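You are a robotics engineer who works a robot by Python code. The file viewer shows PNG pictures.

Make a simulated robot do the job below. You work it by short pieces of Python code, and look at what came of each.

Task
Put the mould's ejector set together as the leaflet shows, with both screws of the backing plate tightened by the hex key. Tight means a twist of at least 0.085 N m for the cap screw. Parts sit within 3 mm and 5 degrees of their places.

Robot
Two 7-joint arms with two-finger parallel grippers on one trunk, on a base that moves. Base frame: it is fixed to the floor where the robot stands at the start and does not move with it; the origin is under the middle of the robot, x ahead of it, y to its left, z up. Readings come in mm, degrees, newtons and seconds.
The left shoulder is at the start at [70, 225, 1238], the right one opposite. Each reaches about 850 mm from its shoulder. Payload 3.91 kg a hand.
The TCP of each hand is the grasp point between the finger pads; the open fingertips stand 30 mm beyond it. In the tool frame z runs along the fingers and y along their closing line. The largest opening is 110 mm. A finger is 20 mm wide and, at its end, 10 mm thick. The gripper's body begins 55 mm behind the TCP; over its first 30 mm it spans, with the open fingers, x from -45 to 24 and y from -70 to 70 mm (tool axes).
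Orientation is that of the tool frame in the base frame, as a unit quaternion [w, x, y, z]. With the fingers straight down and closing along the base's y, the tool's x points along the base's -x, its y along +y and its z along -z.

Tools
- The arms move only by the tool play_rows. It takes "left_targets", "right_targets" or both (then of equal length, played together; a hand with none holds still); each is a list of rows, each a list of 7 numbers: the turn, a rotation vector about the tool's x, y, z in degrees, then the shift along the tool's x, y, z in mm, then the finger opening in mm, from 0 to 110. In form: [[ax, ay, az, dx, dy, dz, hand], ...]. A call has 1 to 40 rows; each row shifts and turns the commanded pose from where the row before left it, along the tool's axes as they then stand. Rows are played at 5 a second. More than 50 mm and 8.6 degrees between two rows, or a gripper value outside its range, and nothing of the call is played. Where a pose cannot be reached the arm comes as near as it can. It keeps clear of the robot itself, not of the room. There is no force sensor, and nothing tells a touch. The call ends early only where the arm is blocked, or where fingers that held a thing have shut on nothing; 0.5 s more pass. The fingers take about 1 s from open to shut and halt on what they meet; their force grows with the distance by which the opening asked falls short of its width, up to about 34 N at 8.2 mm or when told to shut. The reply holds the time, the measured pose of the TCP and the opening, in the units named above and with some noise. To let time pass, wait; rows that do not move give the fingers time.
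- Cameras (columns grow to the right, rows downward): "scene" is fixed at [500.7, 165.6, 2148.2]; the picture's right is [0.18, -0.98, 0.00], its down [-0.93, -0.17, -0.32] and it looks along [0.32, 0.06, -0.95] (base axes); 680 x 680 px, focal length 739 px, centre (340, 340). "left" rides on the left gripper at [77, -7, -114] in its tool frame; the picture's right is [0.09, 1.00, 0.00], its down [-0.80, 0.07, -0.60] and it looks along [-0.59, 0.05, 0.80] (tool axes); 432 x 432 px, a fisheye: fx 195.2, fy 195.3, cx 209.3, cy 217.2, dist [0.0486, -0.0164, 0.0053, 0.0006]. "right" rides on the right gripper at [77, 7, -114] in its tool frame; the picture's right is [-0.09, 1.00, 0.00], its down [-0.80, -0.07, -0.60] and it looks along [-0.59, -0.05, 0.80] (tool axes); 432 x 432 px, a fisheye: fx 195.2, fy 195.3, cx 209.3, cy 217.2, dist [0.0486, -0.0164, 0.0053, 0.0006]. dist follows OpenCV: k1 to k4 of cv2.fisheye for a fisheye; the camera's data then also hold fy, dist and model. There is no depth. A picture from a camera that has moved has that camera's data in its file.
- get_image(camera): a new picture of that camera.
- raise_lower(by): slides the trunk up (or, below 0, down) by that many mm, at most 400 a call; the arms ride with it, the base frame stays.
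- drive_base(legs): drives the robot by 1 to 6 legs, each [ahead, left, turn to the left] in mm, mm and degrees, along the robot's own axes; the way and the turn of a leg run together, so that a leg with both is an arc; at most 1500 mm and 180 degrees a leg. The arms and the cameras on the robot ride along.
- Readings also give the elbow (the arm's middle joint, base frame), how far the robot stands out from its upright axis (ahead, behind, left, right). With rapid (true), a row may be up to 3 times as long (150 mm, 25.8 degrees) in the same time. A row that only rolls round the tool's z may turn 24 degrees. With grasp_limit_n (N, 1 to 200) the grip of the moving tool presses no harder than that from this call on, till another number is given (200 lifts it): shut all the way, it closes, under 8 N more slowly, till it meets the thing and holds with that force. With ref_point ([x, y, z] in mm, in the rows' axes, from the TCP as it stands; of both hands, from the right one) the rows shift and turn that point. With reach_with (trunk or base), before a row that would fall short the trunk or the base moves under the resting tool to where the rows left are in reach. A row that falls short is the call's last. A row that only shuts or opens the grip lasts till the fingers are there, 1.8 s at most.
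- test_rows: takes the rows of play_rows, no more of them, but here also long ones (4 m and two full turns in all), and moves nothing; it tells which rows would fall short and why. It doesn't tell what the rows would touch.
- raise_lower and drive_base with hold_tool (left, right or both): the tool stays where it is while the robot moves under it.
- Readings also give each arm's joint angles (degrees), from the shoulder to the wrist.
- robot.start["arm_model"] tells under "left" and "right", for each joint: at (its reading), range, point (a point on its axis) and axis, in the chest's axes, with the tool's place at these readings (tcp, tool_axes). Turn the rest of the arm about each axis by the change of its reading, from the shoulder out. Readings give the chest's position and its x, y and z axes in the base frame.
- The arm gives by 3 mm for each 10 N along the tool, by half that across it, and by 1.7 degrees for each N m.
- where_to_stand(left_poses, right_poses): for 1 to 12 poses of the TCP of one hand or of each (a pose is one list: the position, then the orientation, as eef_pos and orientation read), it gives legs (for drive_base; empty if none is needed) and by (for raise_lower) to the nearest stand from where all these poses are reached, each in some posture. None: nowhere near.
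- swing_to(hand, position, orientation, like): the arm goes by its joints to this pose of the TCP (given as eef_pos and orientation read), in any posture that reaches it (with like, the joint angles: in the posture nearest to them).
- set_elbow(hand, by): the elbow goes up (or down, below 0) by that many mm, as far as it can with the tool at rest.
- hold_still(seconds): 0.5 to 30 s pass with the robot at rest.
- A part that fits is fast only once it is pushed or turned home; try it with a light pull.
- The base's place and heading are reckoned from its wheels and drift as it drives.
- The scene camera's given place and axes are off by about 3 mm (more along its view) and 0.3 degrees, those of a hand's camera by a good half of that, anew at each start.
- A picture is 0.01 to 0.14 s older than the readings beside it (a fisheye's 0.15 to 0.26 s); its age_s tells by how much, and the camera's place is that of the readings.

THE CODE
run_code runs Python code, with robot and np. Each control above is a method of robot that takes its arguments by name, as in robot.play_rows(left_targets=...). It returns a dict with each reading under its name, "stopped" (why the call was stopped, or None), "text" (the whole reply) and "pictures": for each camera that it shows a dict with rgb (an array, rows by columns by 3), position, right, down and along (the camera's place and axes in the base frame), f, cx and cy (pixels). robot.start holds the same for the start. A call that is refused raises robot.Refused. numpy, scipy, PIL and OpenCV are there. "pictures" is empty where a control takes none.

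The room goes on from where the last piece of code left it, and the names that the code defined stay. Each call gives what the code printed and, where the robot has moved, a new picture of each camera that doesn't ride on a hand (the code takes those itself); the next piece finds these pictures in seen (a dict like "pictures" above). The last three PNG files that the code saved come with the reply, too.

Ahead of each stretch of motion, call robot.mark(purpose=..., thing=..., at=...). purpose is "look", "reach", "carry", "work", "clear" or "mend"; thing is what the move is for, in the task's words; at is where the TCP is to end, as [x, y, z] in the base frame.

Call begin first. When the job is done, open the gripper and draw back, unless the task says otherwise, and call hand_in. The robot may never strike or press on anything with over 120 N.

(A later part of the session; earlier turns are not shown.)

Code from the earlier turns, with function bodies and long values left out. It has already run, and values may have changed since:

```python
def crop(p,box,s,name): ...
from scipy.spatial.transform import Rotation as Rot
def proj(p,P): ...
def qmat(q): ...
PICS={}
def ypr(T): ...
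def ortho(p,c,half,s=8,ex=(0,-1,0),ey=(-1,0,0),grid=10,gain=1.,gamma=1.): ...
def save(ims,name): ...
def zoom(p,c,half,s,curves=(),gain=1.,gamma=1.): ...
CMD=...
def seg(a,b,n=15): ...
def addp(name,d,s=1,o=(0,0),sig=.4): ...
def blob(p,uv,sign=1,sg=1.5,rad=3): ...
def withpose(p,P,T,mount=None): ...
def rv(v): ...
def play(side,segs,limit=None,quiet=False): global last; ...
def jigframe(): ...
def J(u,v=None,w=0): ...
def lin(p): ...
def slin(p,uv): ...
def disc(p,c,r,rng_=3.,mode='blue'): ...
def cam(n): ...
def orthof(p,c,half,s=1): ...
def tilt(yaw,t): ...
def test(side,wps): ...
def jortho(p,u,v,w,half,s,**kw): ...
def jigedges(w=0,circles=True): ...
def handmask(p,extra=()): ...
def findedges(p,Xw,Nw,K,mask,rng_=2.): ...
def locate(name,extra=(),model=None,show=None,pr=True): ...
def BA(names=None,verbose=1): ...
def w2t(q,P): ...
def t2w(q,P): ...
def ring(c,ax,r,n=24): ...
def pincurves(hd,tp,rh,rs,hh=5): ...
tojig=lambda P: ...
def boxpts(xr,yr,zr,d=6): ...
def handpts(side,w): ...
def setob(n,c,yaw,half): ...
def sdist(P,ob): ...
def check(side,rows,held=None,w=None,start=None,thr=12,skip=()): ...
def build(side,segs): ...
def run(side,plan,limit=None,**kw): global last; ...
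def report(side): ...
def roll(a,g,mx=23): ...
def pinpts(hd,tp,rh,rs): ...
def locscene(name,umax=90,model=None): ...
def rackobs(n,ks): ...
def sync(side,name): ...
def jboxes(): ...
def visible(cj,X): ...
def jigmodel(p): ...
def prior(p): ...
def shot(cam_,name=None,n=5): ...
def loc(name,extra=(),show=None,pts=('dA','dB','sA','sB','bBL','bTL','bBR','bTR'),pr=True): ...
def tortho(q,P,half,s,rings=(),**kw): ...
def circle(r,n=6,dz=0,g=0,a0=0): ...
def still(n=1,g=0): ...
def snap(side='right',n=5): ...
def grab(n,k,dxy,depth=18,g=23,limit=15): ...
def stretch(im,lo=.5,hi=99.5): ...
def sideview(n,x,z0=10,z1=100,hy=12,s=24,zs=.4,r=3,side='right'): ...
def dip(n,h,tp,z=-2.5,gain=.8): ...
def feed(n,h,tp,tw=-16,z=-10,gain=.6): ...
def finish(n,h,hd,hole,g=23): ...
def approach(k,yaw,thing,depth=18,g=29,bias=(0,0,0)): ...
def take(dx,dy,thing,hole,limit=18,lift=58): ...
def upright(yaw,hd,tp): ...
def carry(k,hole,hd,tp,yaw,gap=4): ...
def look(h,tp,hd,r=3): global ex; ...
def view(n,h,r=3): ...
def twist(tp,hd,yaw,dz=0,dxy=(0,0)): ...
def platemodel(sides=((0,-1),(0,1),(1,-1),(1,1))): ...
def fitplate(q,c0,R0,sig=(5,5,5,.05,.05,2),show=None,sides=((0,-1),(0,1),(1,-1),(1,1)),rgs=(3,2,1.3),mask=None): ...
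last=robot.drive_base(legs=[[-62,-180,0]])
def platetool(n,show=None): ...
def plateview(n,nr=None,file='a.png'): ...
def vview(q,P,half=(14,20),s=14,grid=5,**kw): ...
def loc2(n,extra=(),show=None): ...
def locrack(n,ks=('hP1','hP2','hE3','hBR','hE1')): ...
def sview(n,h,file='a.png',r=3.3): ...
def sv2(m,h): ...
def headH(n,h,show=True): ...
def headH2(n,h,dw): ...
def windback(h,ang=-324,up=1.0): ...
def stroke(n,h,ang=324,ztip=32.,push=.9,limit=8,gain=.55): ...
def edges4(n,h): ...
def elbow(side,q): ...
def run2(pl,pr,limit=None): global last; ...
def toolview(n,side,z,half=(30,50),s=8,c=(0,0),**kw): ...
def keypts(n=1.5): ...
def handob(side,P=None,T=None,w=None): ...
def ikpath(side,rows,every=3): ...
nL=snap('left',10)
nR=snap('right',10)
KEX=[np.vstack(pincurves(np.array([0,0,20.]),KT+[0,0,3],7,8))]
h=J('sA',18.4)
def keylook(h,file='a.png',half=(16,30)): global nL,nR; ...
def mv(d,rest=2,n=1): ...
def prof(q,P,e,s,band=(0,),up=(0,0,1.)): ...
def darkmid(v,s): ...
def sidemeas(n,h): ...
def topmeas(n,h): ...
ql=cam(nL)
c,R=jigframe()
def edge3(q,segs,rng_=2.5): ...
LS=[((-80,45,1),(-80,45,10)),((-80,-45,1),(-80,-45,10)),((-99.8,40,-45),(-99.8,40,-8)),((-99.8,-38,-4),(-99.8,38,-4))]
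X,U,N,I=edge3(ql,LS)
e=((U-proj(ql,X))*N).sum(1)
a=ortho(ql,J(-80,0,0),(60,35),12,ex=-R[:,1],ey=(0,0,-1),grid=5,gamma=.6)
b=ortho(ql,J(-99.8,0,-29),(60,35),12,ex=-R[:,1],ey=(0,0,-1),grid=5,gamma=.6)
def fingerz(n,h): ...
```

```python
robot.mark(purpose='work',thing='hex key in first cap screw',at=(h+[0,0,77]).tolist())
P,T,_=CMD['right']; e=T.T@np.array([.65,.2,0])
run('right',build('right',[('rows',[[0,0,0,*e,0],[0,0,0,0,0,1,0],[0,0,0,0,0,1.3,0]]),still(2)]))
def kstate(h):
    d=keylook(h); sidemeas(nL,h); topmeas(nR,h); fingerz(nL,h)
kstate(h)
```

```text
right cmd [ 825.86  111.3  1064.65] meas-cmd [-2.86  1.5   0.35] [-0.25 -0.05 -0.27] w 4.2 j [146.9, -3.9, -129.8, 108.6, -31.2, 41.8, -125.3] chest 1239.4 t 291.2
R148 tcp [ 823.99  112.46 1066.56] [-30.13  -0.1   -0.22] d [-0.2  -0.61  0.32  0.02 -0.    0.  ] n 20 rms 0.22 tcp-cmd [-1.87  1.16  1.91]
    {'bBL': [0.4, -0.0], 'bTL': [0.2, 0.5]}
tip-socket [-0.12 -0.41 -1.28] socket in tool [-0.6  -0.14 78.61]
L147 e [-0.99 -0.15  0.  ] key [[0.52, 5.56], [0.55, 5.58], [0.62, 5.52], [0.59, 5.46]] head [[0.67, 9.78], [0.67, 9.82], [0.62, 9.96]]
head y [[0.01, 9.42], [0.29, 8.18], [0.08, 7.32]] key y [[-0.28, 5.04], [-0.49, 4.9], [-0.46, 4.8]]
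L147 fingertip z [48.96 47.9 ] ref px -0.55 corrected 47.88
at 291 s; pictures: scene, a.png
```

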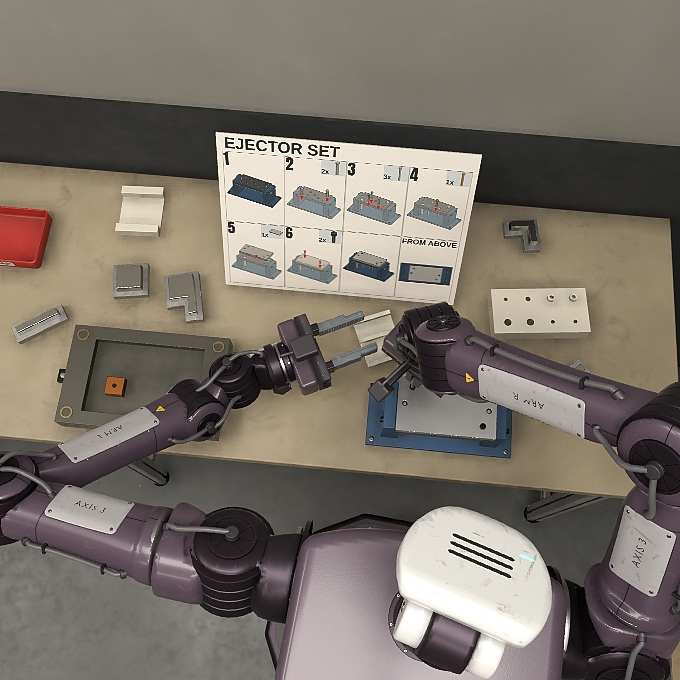

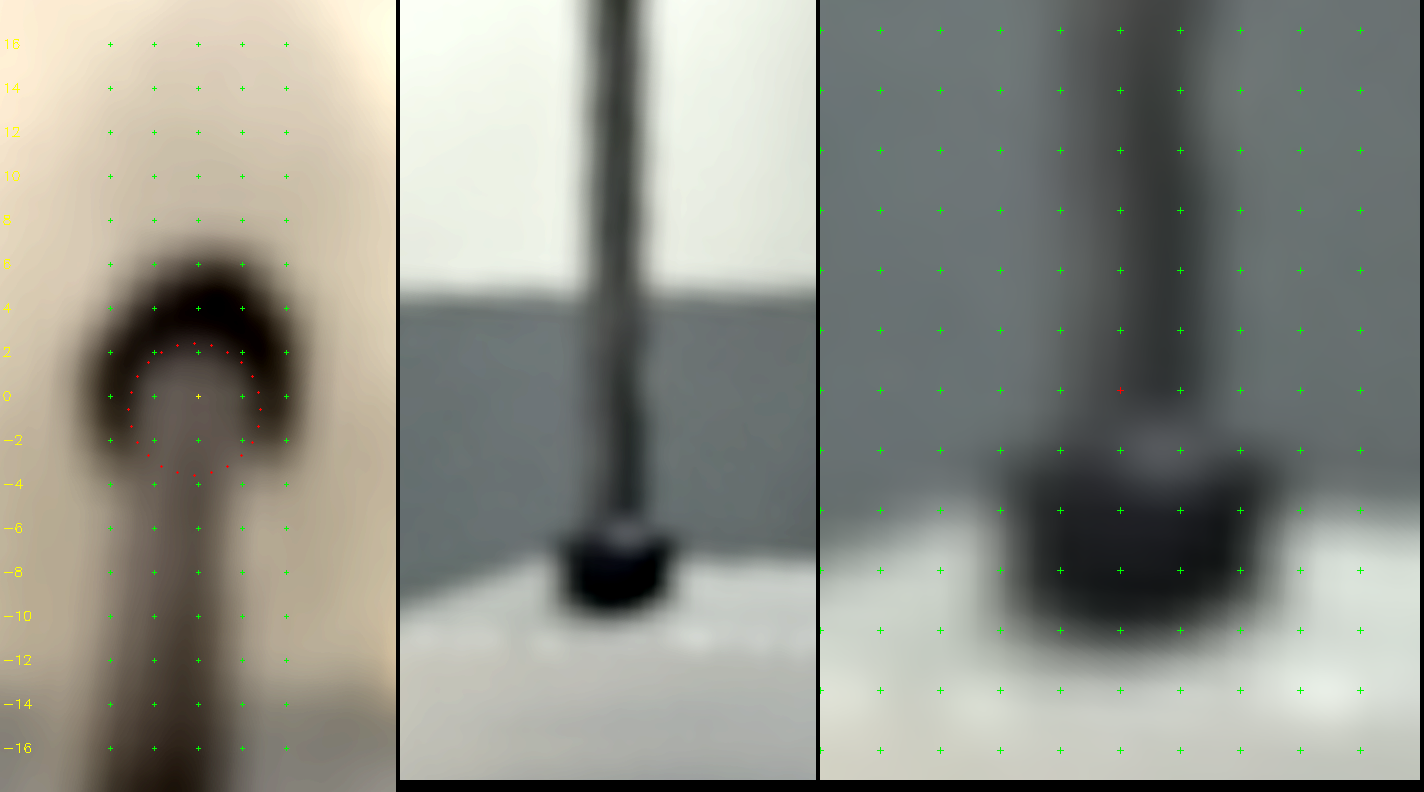

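```python
run('right',build('right',[('rows',[[0,0,4,0,.25,.6,0],[0,0,8,0,0,.6,0]]+[[0,0,8,0,0,.05,0]]*6+[[0,0,4,0,0,0,0]]),still(2)]))
kstate(h)
```

```text
right cmd [ 825.98  111.52 1063.15] meas-cmd [-2.58  2.68  2.45] [-0.82 -0.3   0.03] w 4.2 j [138.9, 0.3, -121.7, 106.8, -46.9, 38.3, -68.5] chest 1239.2 t 293.5
R150 tcp [ 824.93  113.4  1067.65] [-93.96  -0.69   0.33] d [ 0.1  -0.58  1.51 -0.02  0.02 -0.04] n 77 rms 0.21 tcp-cmd [-1.05  1.88  4.5 ]
    {'bBL': [-0.1, 0.1], 'bTL': [-0.6, 0.2]}
tip-socket [ 0.32  0.03 -0.19] socket in tool [-0.76 -0.87 79.71]
L149 e [-0.99 -0.15  0.  ] key [[0.27, 5.7], [0.42, 5.72], [0.38, 5.56], [0.29, 5.78]] head [[0.42, 9.68], [0.36, 9.72], [0.28, 9.8]]
head y [[-0.25, 8.94], [-0.33, 8.22], [-0.28, 7.36]] key y [[-0.42, 4.88], [-0.39, 5.06], [-0.32, 5.64]]
L149 fingertip z [47.68 48.14] ref px -0.45 corrected 47.46
at 294 s; pictures: scene, a.png
```

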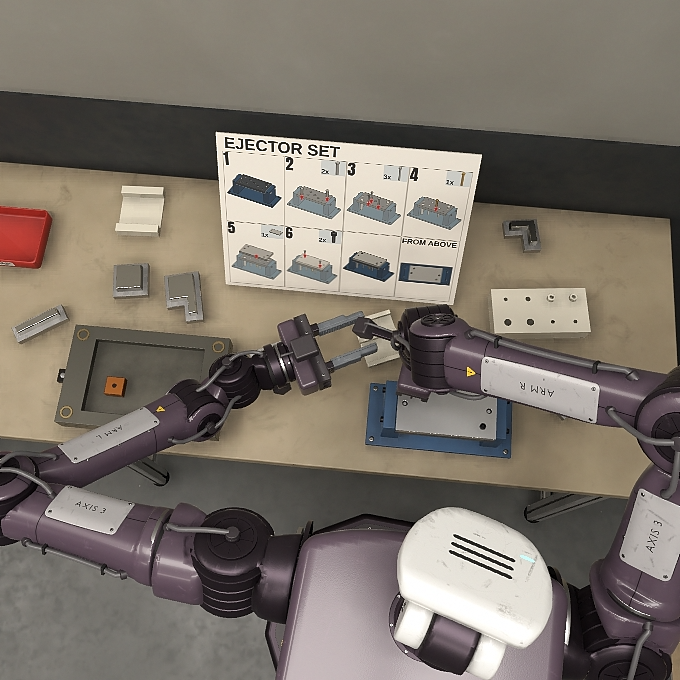

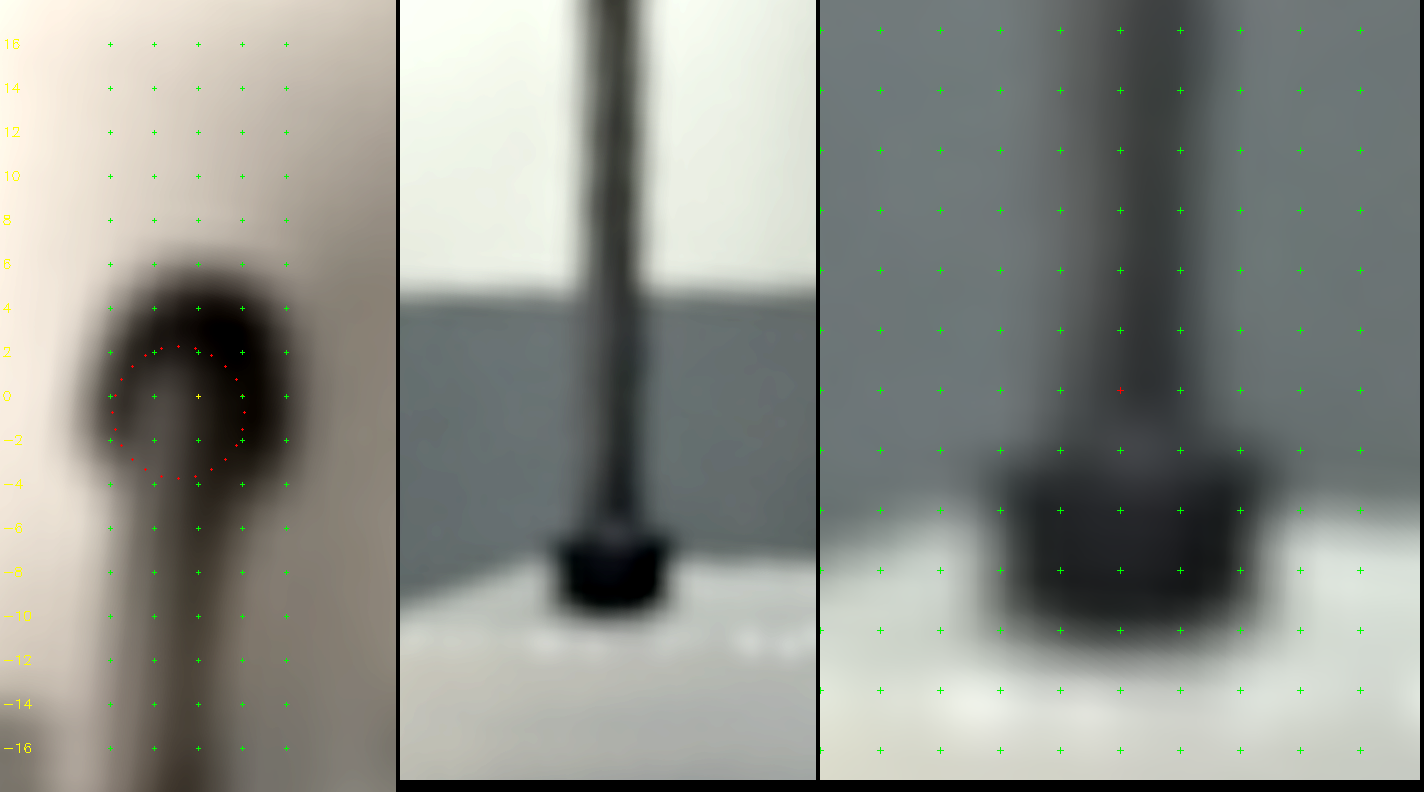

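```python
def turnrows(ang,dw=(0,0,0),st=8):
    P,T,_=CMD['right']; n=int(np.ceil(abs(ang)/st))+1; w=np.ones(n); w[0]=w[-1]=.5; w/=w.sum(); rows=[]; k=min(2,n)
    for i in range(n):
        e=T.T@np.array(dw,float)/k*(i<k); rows.append([0,0,ang*w[i],*e,0]); T=T@rv([0,0,ang*w[i]])
    return ('rows',rows)
run('right',build('right',[turnrows(66,(-.4,-.9,0)),still(2)]))
kstate(h)
```

```text
right cmd [ 825.58  110.62 1063.15] meas-cmd [-2.28  2.38  0.45] [-0.43 -0.19  0.04] w 4.2 j [130.1, 4.6, -113.3, 105.7, -60.2, 32.9, -8.2] chest 1239.7 t 296.0
R152 tcp [ 823.95  111.49 1063.68] [-159.82    0.34   -0.05] d [ 0.19 -1.38 -0.08  0.52 -0.02 -0.  ] n 131 rms 0.21 tcp-cmd [-1.63  0.87  0.53]
    {'bBL': [0.2, -0.3], 'bTL': [0.2, -0.2]}
tip-socket [-0.87  0.27 -4.17] socket in tool [ 0.05  0.   75.73]
L151 e [-0.99 -0.15  0.  ] key [[0.39, 5.86], [0.39, 5.82], [0.44, 5.84], [0.53, 5.94]] head [[0.17, 9.58], [0.25, 9.98], [0.17, 9.98]]
head y [[0.05, 8.54], [0.06, 7.24], [-0.05, 6.26]] key y [[-0.39, 4.74], [-0.25, 4.58], [-0.12, 4.48]]
L151 fingertip z [45.64 45.24] ref px -0.2 corrected 45.24
at 296 s; pictures: scene, a.png
```

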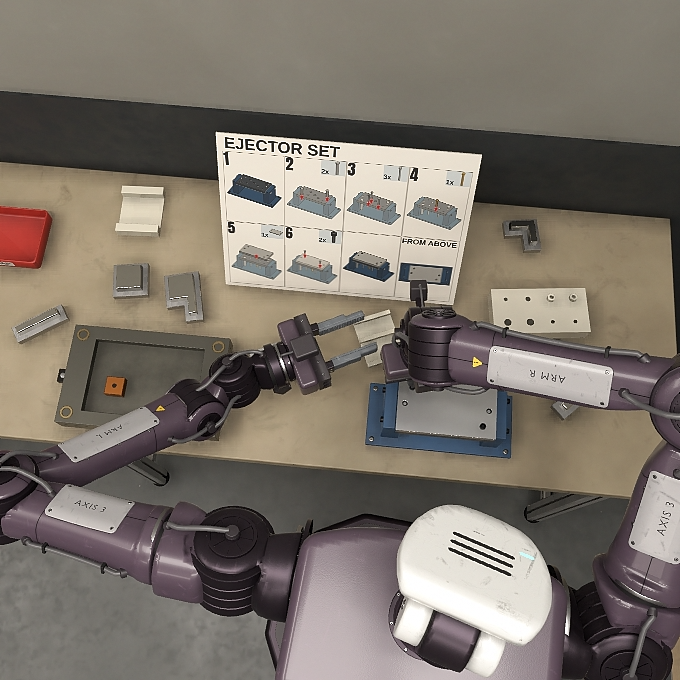

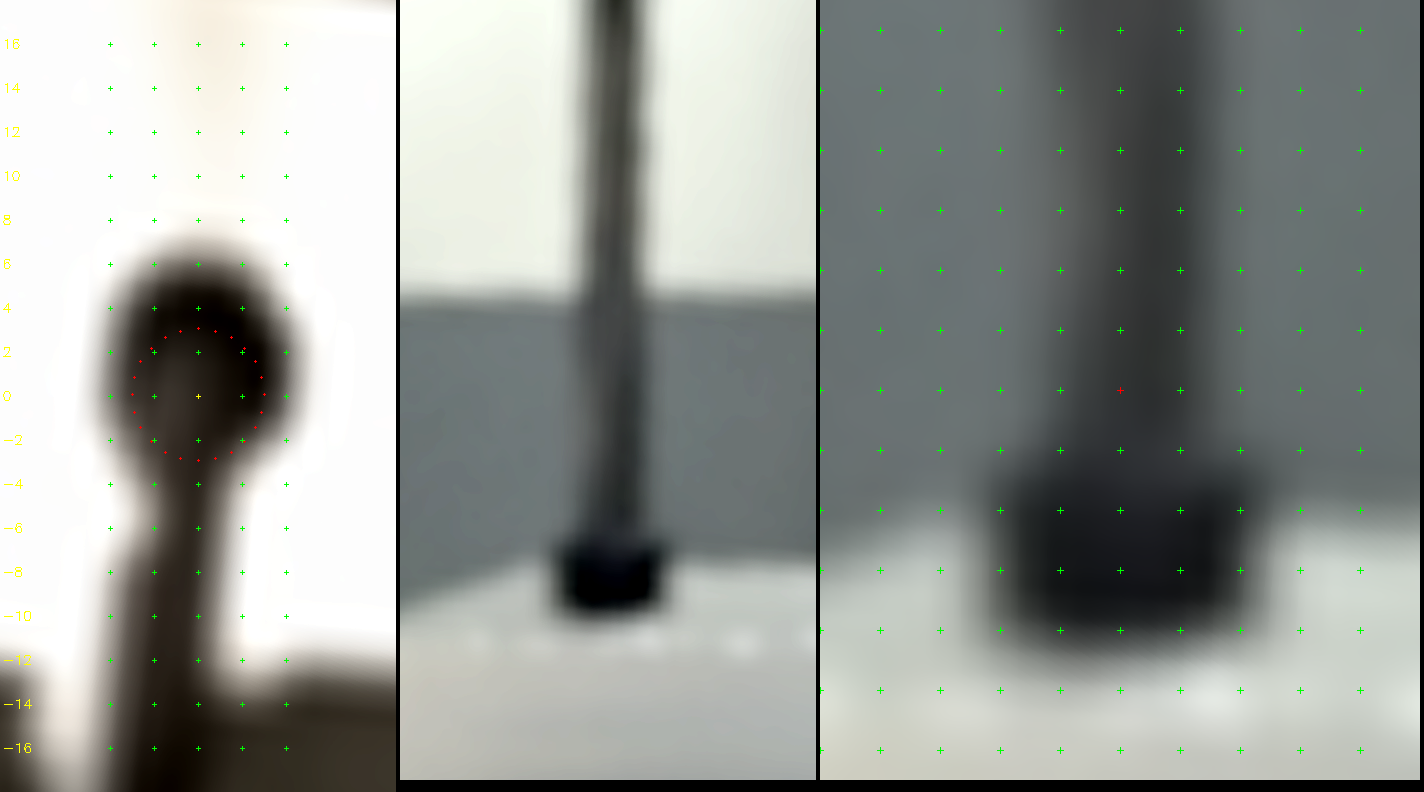

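```python
def lag():
    return np.degrees(Rot.from_matrix(qmat(last['right_orientation'])@CMD['right'][1].T).as_rotvec())[2]
def tighten(step=22,mx=7,first=(0,0,0),w0=4.2,lag0=0.):
    for i in range(mx):
        if last['right_joint angles'][6]>160: break
        segs=[turnrows(step,first)] if i==0 and any(first) else [('rows',[[0,0,step/2,0,0,0,0]]*2)]
        run('right',build('right',segs))
        if last['stopped'] or last['right_grip_width']>w0+.35 or lag()>lag0+.45: print('resistance'); break
tighten(first=(0,-.3,-1.8))
kstate(h)
```

```text
right cmd [ 825.58  110.32 1061.35] meas-cmd [-2.48  2.78  2.05] [ 0.11 -0.46 -0.18] w 4.2 j [126.9, 6.0, -110.3, 105.5, -64.4, 30.5, 12.5] chest 1239.6 t 297.3
right cmd [ 825.58  110.32 1061.35] meas-cmd [-2.48  2.68  1.95] [-0.01 -0.58 -0.01] w 4.2 j [124.8, 6.4, -108.2, 105.0, -67.4, 29.1, 33.1] chest 1239.6 t 298.0
right cmd [ 825.58  110.32 1061.35] meas-cmd [-2.38  2.98  1.75] [-0.39 -0.33 -0.16] w 4.2 j [122.6, 6.7, -106.2, 104.1, -70.4, 28.0, 54.0] chest 1239.3 t 299.0
right cmd [ 825.58  110.32 1061.35] meas-cmd [-2.78  2.48  1.65] [-0.07 -0.51 -0.14] w 4.2 j [122.7, 7.2, -106.2, 104.8, -70.0, 27.6, 76.4] chest 1238.9 t 299.7
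right cmd [ 825.58  110.32 1061.35] meas-cmd [-2.78  2.48  1.65] [ 0.08 -0.41 -0.16] w 4.2 j [123.2, 7.0, -106.7, 104.7, -69.3, 28.1, 98.5] chest 1239.1 t 300.5
right cmd [ 825.58  110.32 1061.35] meas-cmd [-2.68  2.58  1.55] [-0.06 -0.32 -0.17] w 4.2 j [123.4, 6.9, -107.1, 104.7, -68.8, 28.3, 120.6] chest 1239.7 t 301.3
right cmd [ 825.58  110.32 1061.35] meas-cmd [-2.08  2.48  1.45] [-0.11 -0.04  0.16] w 4.2 j [122.0, 7.0, -105.9, 104.0, -70.7, 27.8, 141.4] chest 1239.4 t 302.2
R154 tcp [ 824.25  112.   1062.93] [45.95  0.15 -0.14] d [ 0.41 -0.58 -0.32 -0.04 -0.02 -0.26] n 143 rms 0.18 tcp-cmd [-1.33  1.68  1.58]
    {}
tip-socket [ 0.72  0.11 -4.92] socket in tool [-0.11 -0.13 74.98]
L153 e [-0.99 -0.15  0.  ] key [[0.44, 5.24], [0.43, 5.54], [0.54, 5.52], [0.54, 5.36]] head [[0.37, 9.9], [0.29, 9.78], [0.16, 9.84]]
head y [[-0.06, 9.0], [-0.1, 8.36], [0.02, 7.44]] key y [[-0.56, 4.96], [-0.51, 5.06], [-0.58, 5.32]]
L153 fingertip z [44.88 45.38] ref px -0.7 corrected 44.43
at 302 s; pictures: scene, a.png
```

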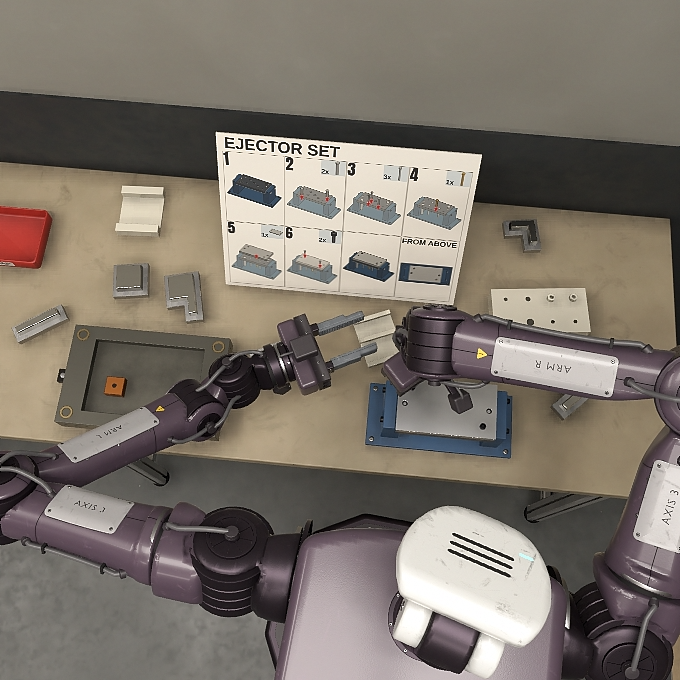

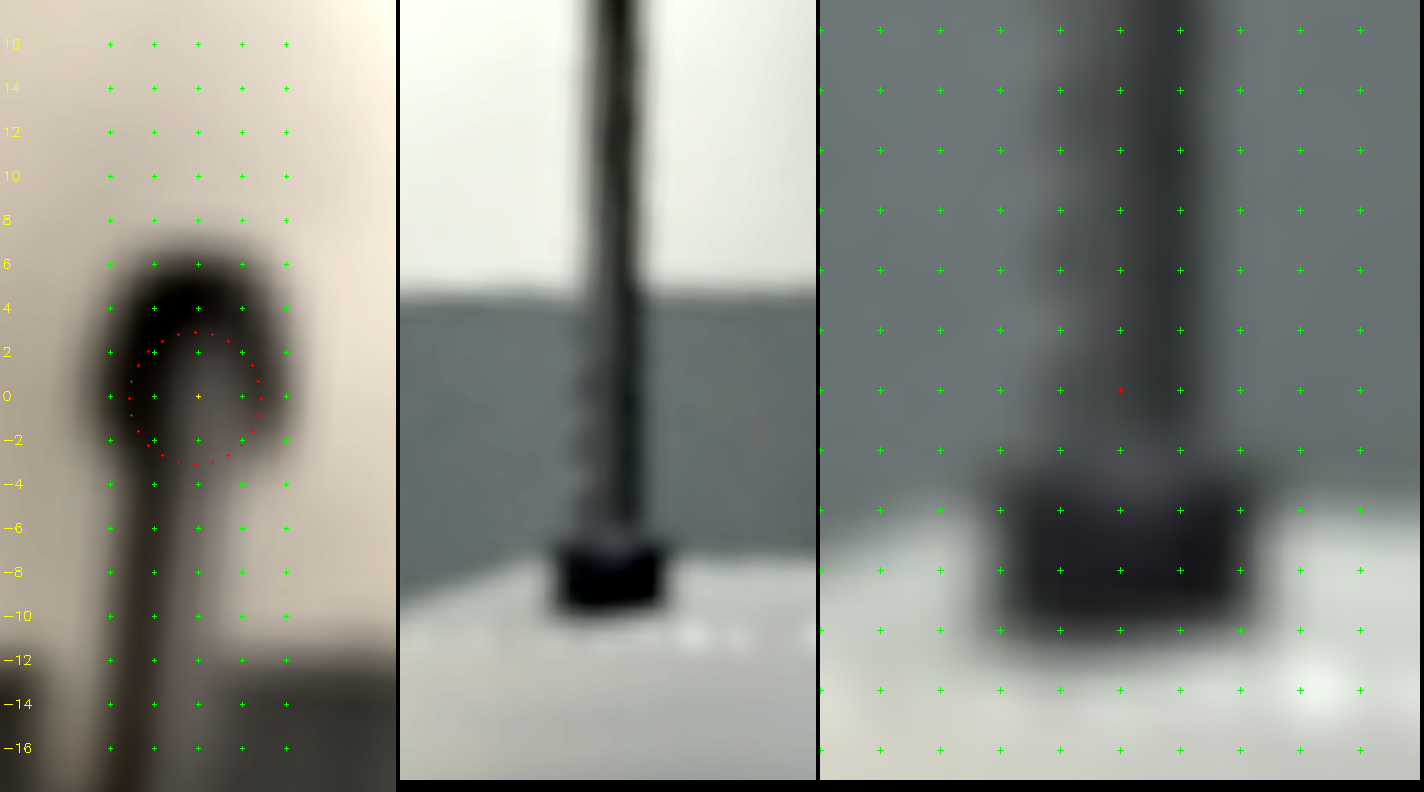

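```python
print(last["right joints allow a turn about the tool's z of"])
tighten(step=11,mx=3)
print(last["right joints allow a turn about the tool's z of"])
kstate(h)
def yawlag(n): 
    P,T=prior(PICS[n]); return np.degrees(Rot.from_matrix(T@PICS[n]['cmd'][1].T).as_rotvec())
for m in ('R148','R150','R152','R154',nR): print(m,yawlag(m))
save(np.ascontiguousarray(zoom(PICS[nL],(130,160),(110,90),5,gamma=.7)[::-1,::-1]),'b.png')
```

```text
[30.0, -300.0]
right cmd [ 825.58  110.32 1061.35] meas-cmd [-2.08  2.48  1.45] [-0.11 -0.03  0.17] w 4.2 j [120.5, 7.3, -104.4, 103.7, -72.7, 26.7, 151.8] chest 1239.4 t 302.9
right cmd [ 825.58  110.32 1061.35] meas-cmd [-2.38  2.58  1.45] [-0.06 -0.25 -0.1 ] w 4.2 j [120.2, 7.4, -103.9, 103.7, -73.2, 26.3, 162.9] chest 1239.0 t 303.7
[10.0, -330.0]
R156 tcp [ 823.28  111.72 1063.18] [25.2  -0.09 -0.16] d [-0.3  -1.39  0.02  0.01  0.01  1.26] n 74 rms 0.17 tcp-cmd [-2.3   1.4   1.83]
    {'bBL': [-0.6, 0.2]}
tip-socket [-0.04 -0.34 -4.66] socket in tool [-0.89 -0.27 75.23]
L155 e [-0.99 -0.15  0.  ] key [[0.3, 5.64], [0.35, 5.66], [0.47, 5.66], [0.54, 5.72]] head [[0.44, 9.92], [0.39, 9.98], [0.16, 9.88]]
head y [[-0.12, 9.12], [-0.15, 8.58], [-0.19, 8.02]] key y [[-0.58, 4.72], [-0.56, 4.92], [-0.64, 5.2]]
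L155 fingertip z [44.74 44.5 ] ref px -0.75 corrected 43.87
R148 [-0.25  0.02 -0.14]
R150 [-0.69 -0.3   0.09]
R152 [-0.36 -0.29  0.18]
R154 [-0.16  0.03  0.21]
R156 [-0.13 -0.17 -0.06]
at 304 s; pictures: scene, a.png, b.png
```

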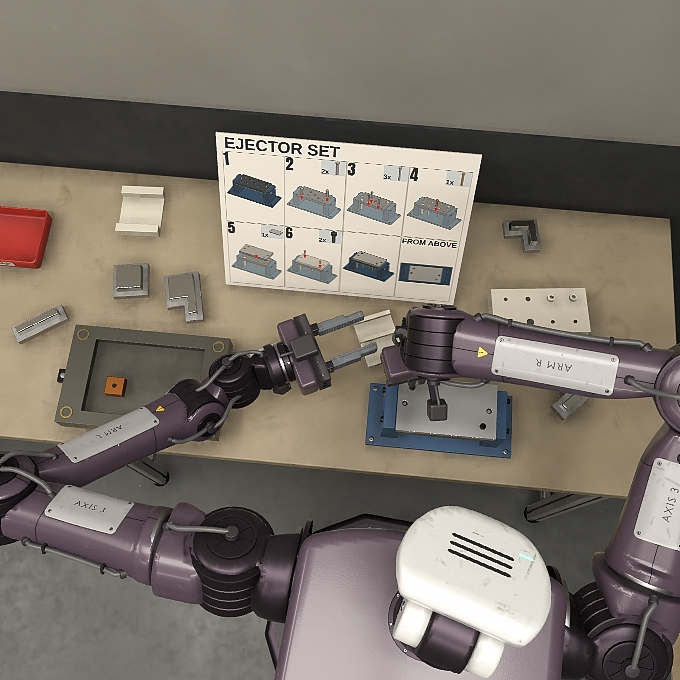

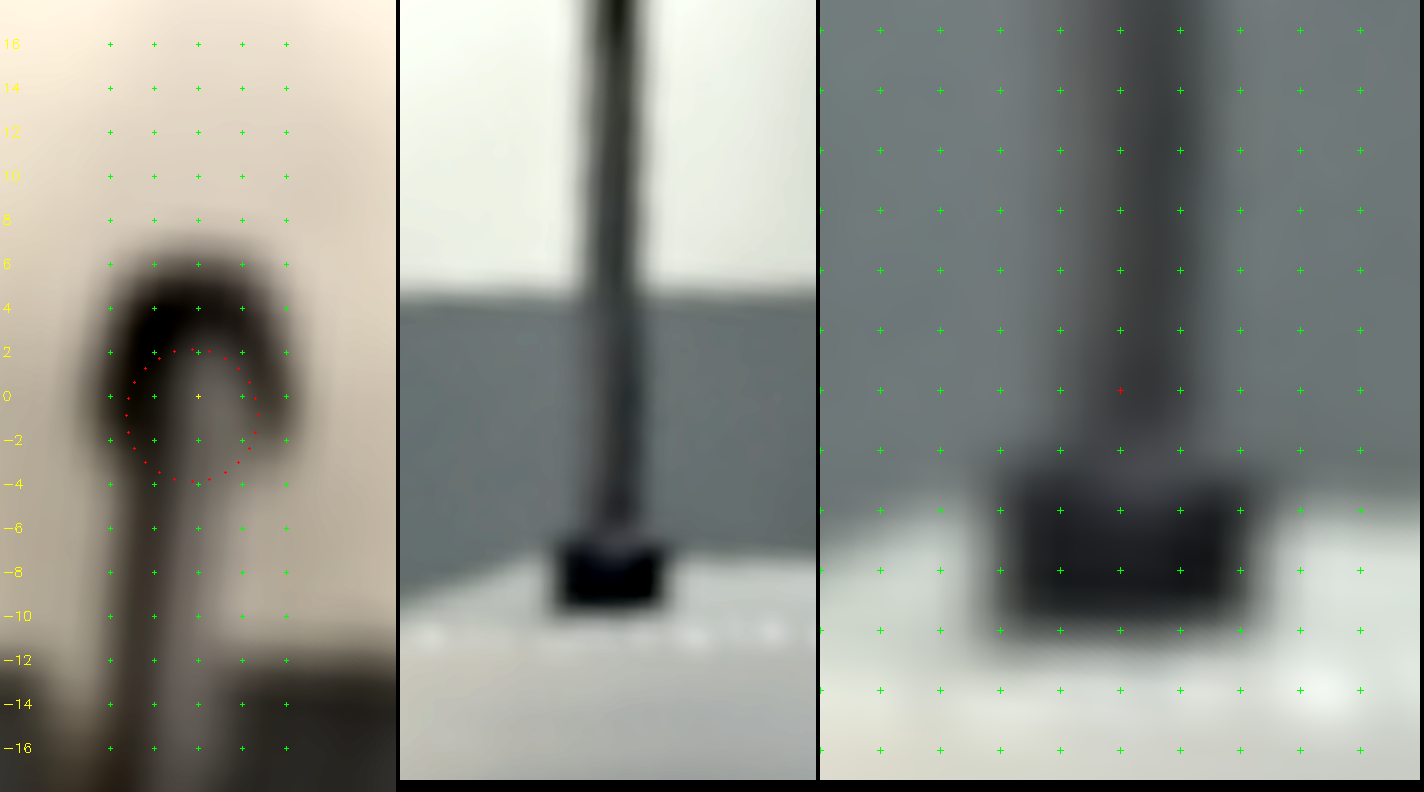

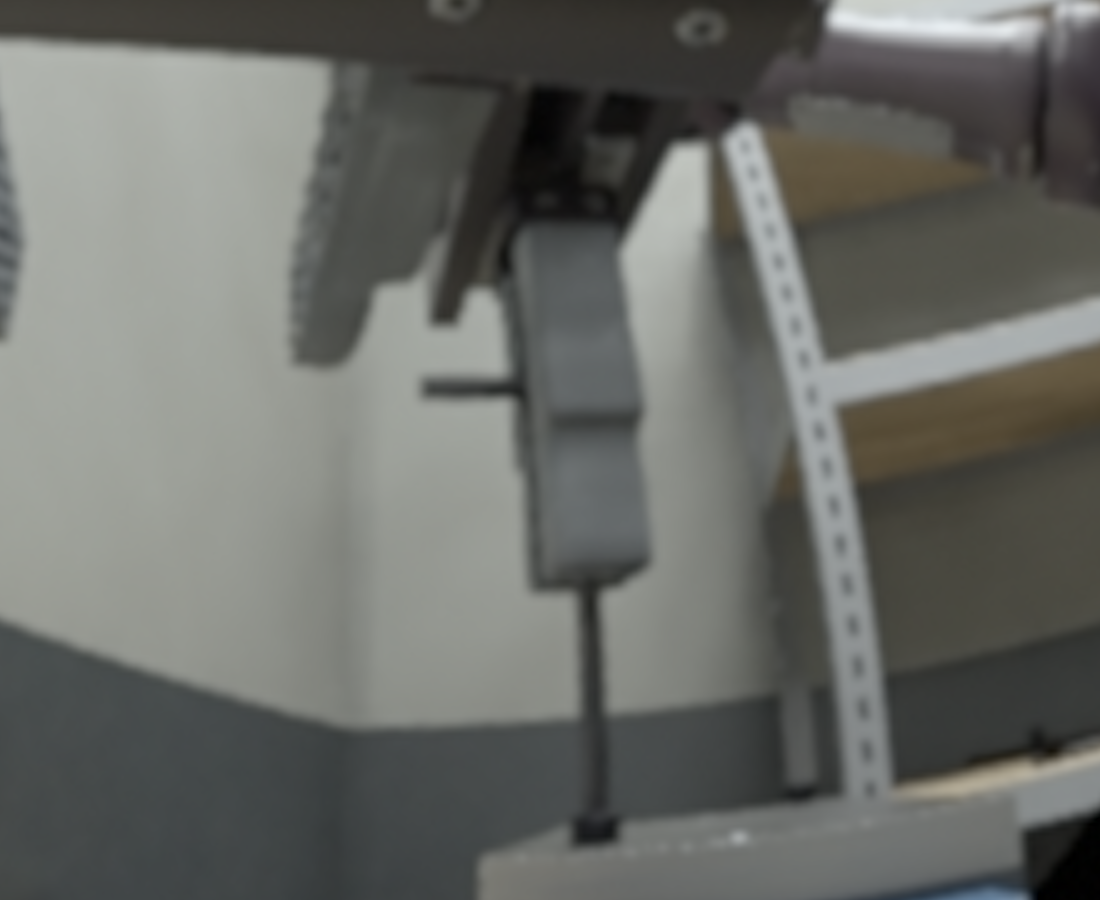

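```python
run('right',build('right',[('rows',[[0,0,-3,0,0,-1,0],[0,0,0,0,0,-6.5,0]]),roll(-240,0,24),still(2)]))
kstate(h)
```

```text
right cmd [ 825.58  110.32 1068.85] meas-cmd [-1.88  2.58 -0.55] [-0.16  0.    0.25] w 4.2 j [148.4, -4.2, -130.8, 109.2, -29.0, 42.4, -61.6] chest 1239.1 t 306.7
R158 tcp [ 824.29  111.63 1070.56] [-92.85  -0.17   0.01] d [-0.15 -0.75  1.08 -0.02  0.01 -0.1 ] n 77 rms 0.15 tcp-cmd [-1.29  1.31  1.72]
    {'bBL': [-0.0, 0.0], 'bTL': [-0.7, 0.1]}
tip-socket [-0.7  -0.99  2.72] socket in tool [ 0.33  0.1  82.62]
L157 e [-0.99 -0.15  0.  ] key [[1.13, 5.54], [1.15, 5.7], [1.2, 5.52], [1.16, 5.52]] head [[0.51, 9.78], [0.51, 9.94], [0.36, 10.0]]
head y [[0.38, 9.48], [0.29, 9.1], [0.22, 7.56]] key y [[-0.33, 4.94], [-0.42, 5.12], [-0.38, 5.32]]
L157 fingertip z [50.36 50.78] ref px -0.85 corrected 49.72
at 307 s; pictures: scene, a.png
```

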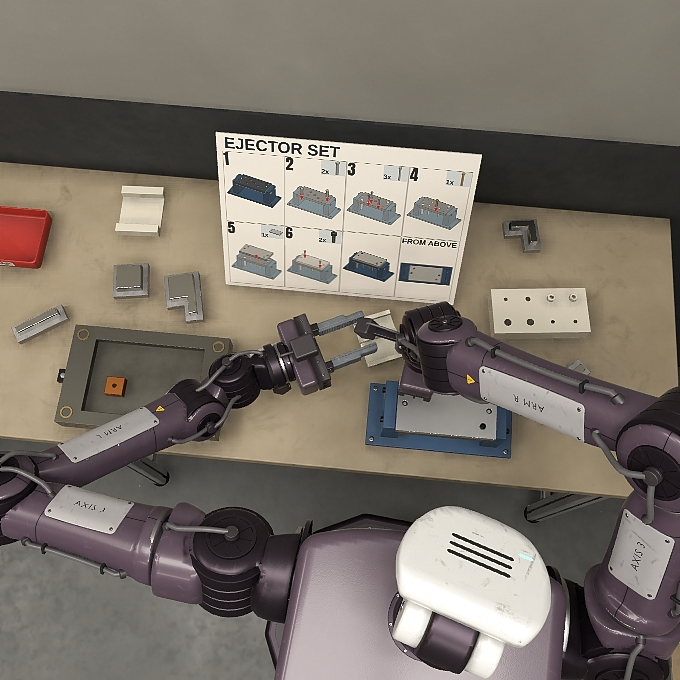

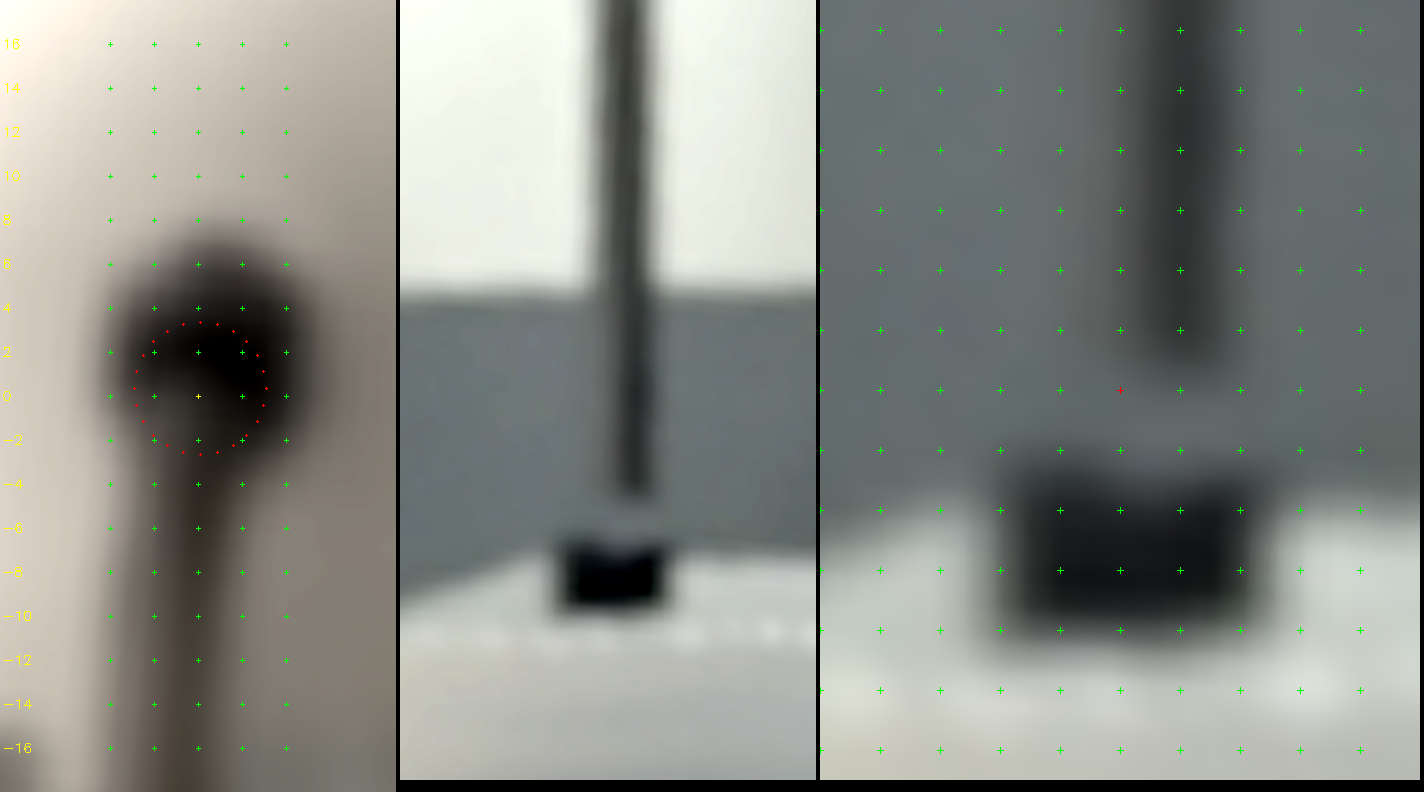

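```python
P,T,_=CMD['right']; e=T.T@np.array([.55,.55,-1])
run('right',build('right',[('rows',[[0,0,0,*e,0],[0,0,0,0,0,1.5,0],[0,0,0,0,0,2,0],[0,0,0,0,0,2,0]]),still(2)]))
kstate(h)
```

```text
right cmd [ 826.13  110.87 1062.35] meas-cmd [-1.53  1.33  0.85] [-0.32  0.01  0.  ] w 4.2 j [147.6, -4.7, -130.9, 109.0, -29.0, 41.5, -61.3] chest 1239.1 t 308.0
R160 tcp [ 825.2   112.84 1064.71] [-93.06  -0.23   0.01] d [ 0.4  -0.09  0.76  0.01 -0.01 -0.09] n 74 rms 0.17 tcp-cmd [-0.93  1.97  2.37]
    {'bBL': [0.1, -0.1], 'bTL': [-0.5, 0.0]}
tip-socket [ 0.21  0.13 -3.13] socket in tool [-0.85 -0.75 76.77]
L159 e [-0.99 -0.15  0.  ] key [[-0.2, 5.6], [-0.18, 5.64], [-0.06, 5.76], [-0.13, 5.62]] head [[-0.16, 9.36], [-0.1, 9.76], [-0.23, 9.7]]
head y [[-0.06, 9.28], [-0.15, 8.34], [-0.2, 7.72]] key y [[-0.43, 5.02], [-0.45, 5.06], [0.43, 7.38]]
L159 fingertip z [44.94 45.32] ref px -0.55 corrected 44.58
at 308 s; pictures: scene, a.png
```

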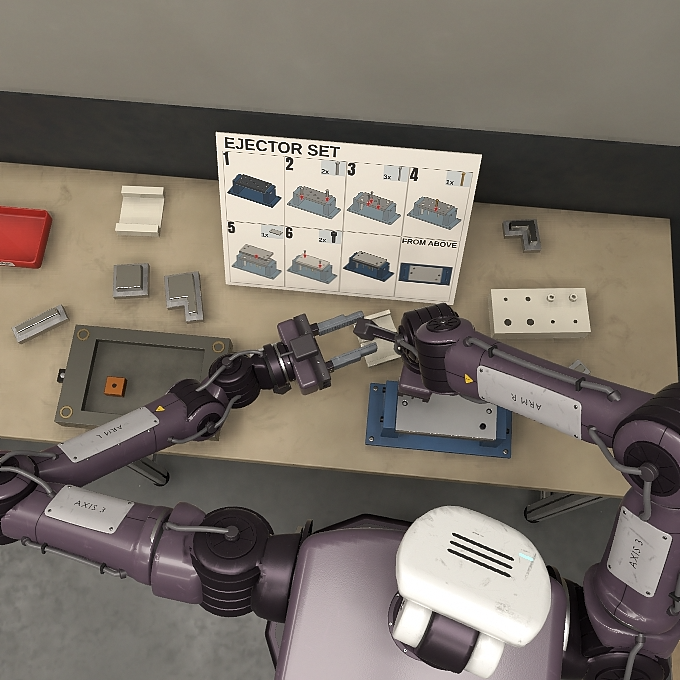

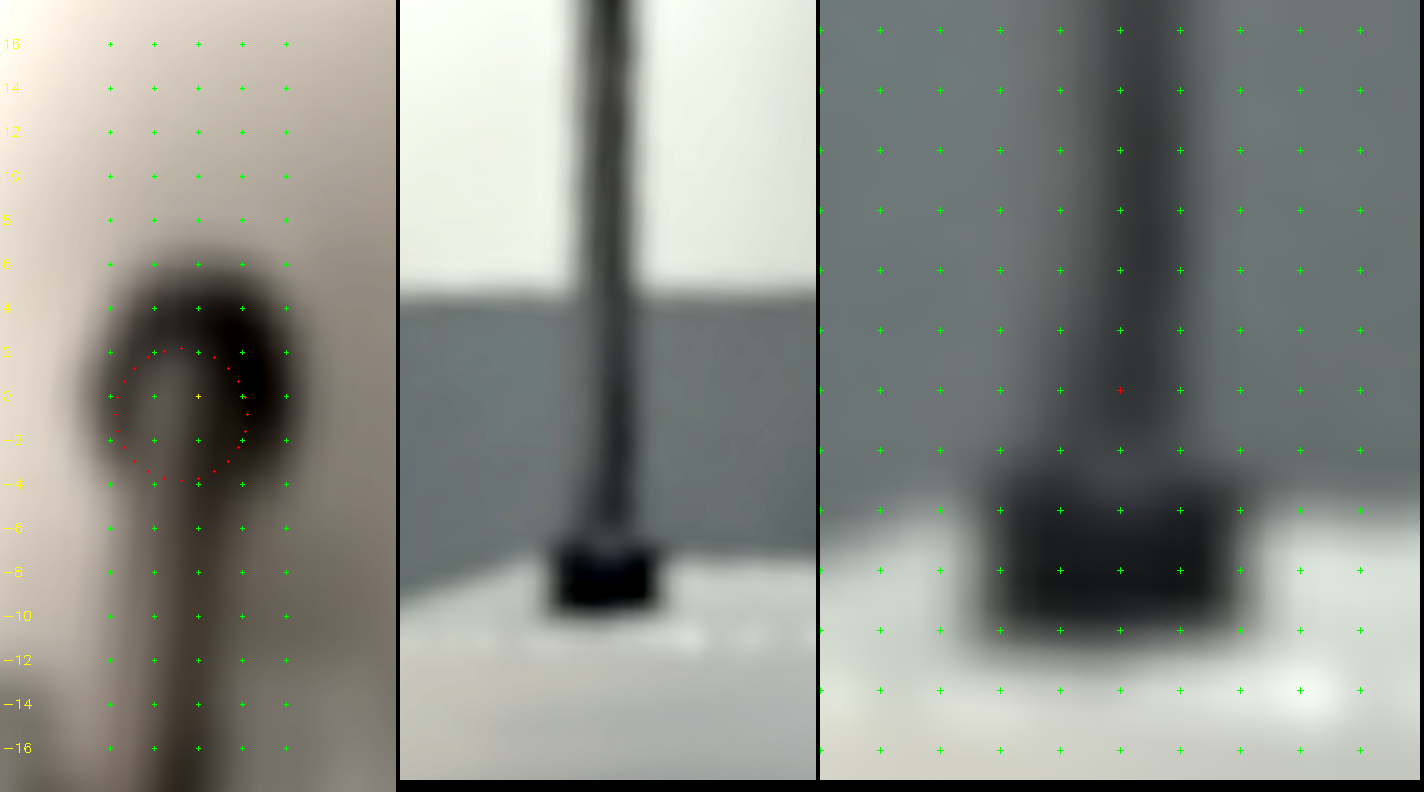

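```python
tighten(step=18,mx=6,first=(-.4,-.5,-.9))
kstate(h)
save(np.ascontiguousarray(zoom(PICS[nL],(130,160),(110,90),5,gamma=.7)[::-1,::-1]),'b.png')
```

```text
right cmd [ 825.73  110.37 1061.45] meas-cmd [-1.53  1.43  1.45] [ 0.04 -0.25  0.06] w 4.2 j [145.2, -2.6, -128.4, 109.1, -34.0, 40.0, -45.8] chest 1239.2 t 309.1
right cmd [ 825.73  110.37 1061.45] meas-cmd [-0.93  1.63  1.35] [-0.21 -0.1   0.08] w 4.2 j [142.4, -1.1, -125.9, 108.2, -39.0, 39.4, -30.2] chest 1239.2 t 309.8
right cmd [ 825.73  110.37 1061.45] meas-cmd [-1.03  1.83  1.35] [-0.44 -0.13  0.13] w 4.2 j [139.9, 0.1, -123.3, 107.6, -43.9, 38.3, -14.5] chest 1239.1 t 310.6
right cmd [ 825.73  110.37 1061.45] meas-cmd [-1.03  1.33  1.25] [ 0.13 -0.1   0.06] w 4.2 j [137.9, 1.5, -121.3, 107.5, -47.2, 37.0, 2.2] chest 1239.1 t 311.4
right cmd [ 825.73  110.37 1061.45] meas-cmd [-0.93  1.43  1.25] [-0.12 -0.11 -0.09] w 4.2 j [135.1, 2.7, -118.7, 106.8, -51.8, 35.7, 18.3] chest 1239.1 t 312.4
right cmd [ 825.73  110.37 1061.45] meas-cmd [-2.83  3.43  1.05] [-0.06 -0.34 -0.2 ] w 4.2 j [133.1, 3.6, -116.7, 106.4, -54.9, 34.5, 35.0] chest 1240.2 t 313.2
R162 tcp [ 824.09  111.5  1062.28] [159.09   0.24  -0.01] d [-0.11 -1.78 -0.45 -0.04  0.08  0.22] n 154 rms 0.16 tcp-cmd [-1.64  1.13  0.83]
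    {'bTL': [0.6, -0.3]}
tip-socket [-0.46  0.45 -5.57] socket in tool [-0.09 -0.3  74.33]
L161 e [-0.99 -0.15  0.  ] key [[0.47, 5.14], [0.51, 5.26], [0.51, 5.26], [0.49, 5.26]] head [[0.4, 9.48], [0.49, 9.9], [0.34, 9.84]]
head y [[0.16, 8.84], [0.26, 7.56], [0.44, 6.28]] key y [[-0.43, 4.82], [-0.25, 4.54], [-0.06, 4.48]]
L161 fingertip z [45.4  44.64] ref px -0.85 corrected 44.17
at 313 s; pictures: scene, a.png, b.png
```

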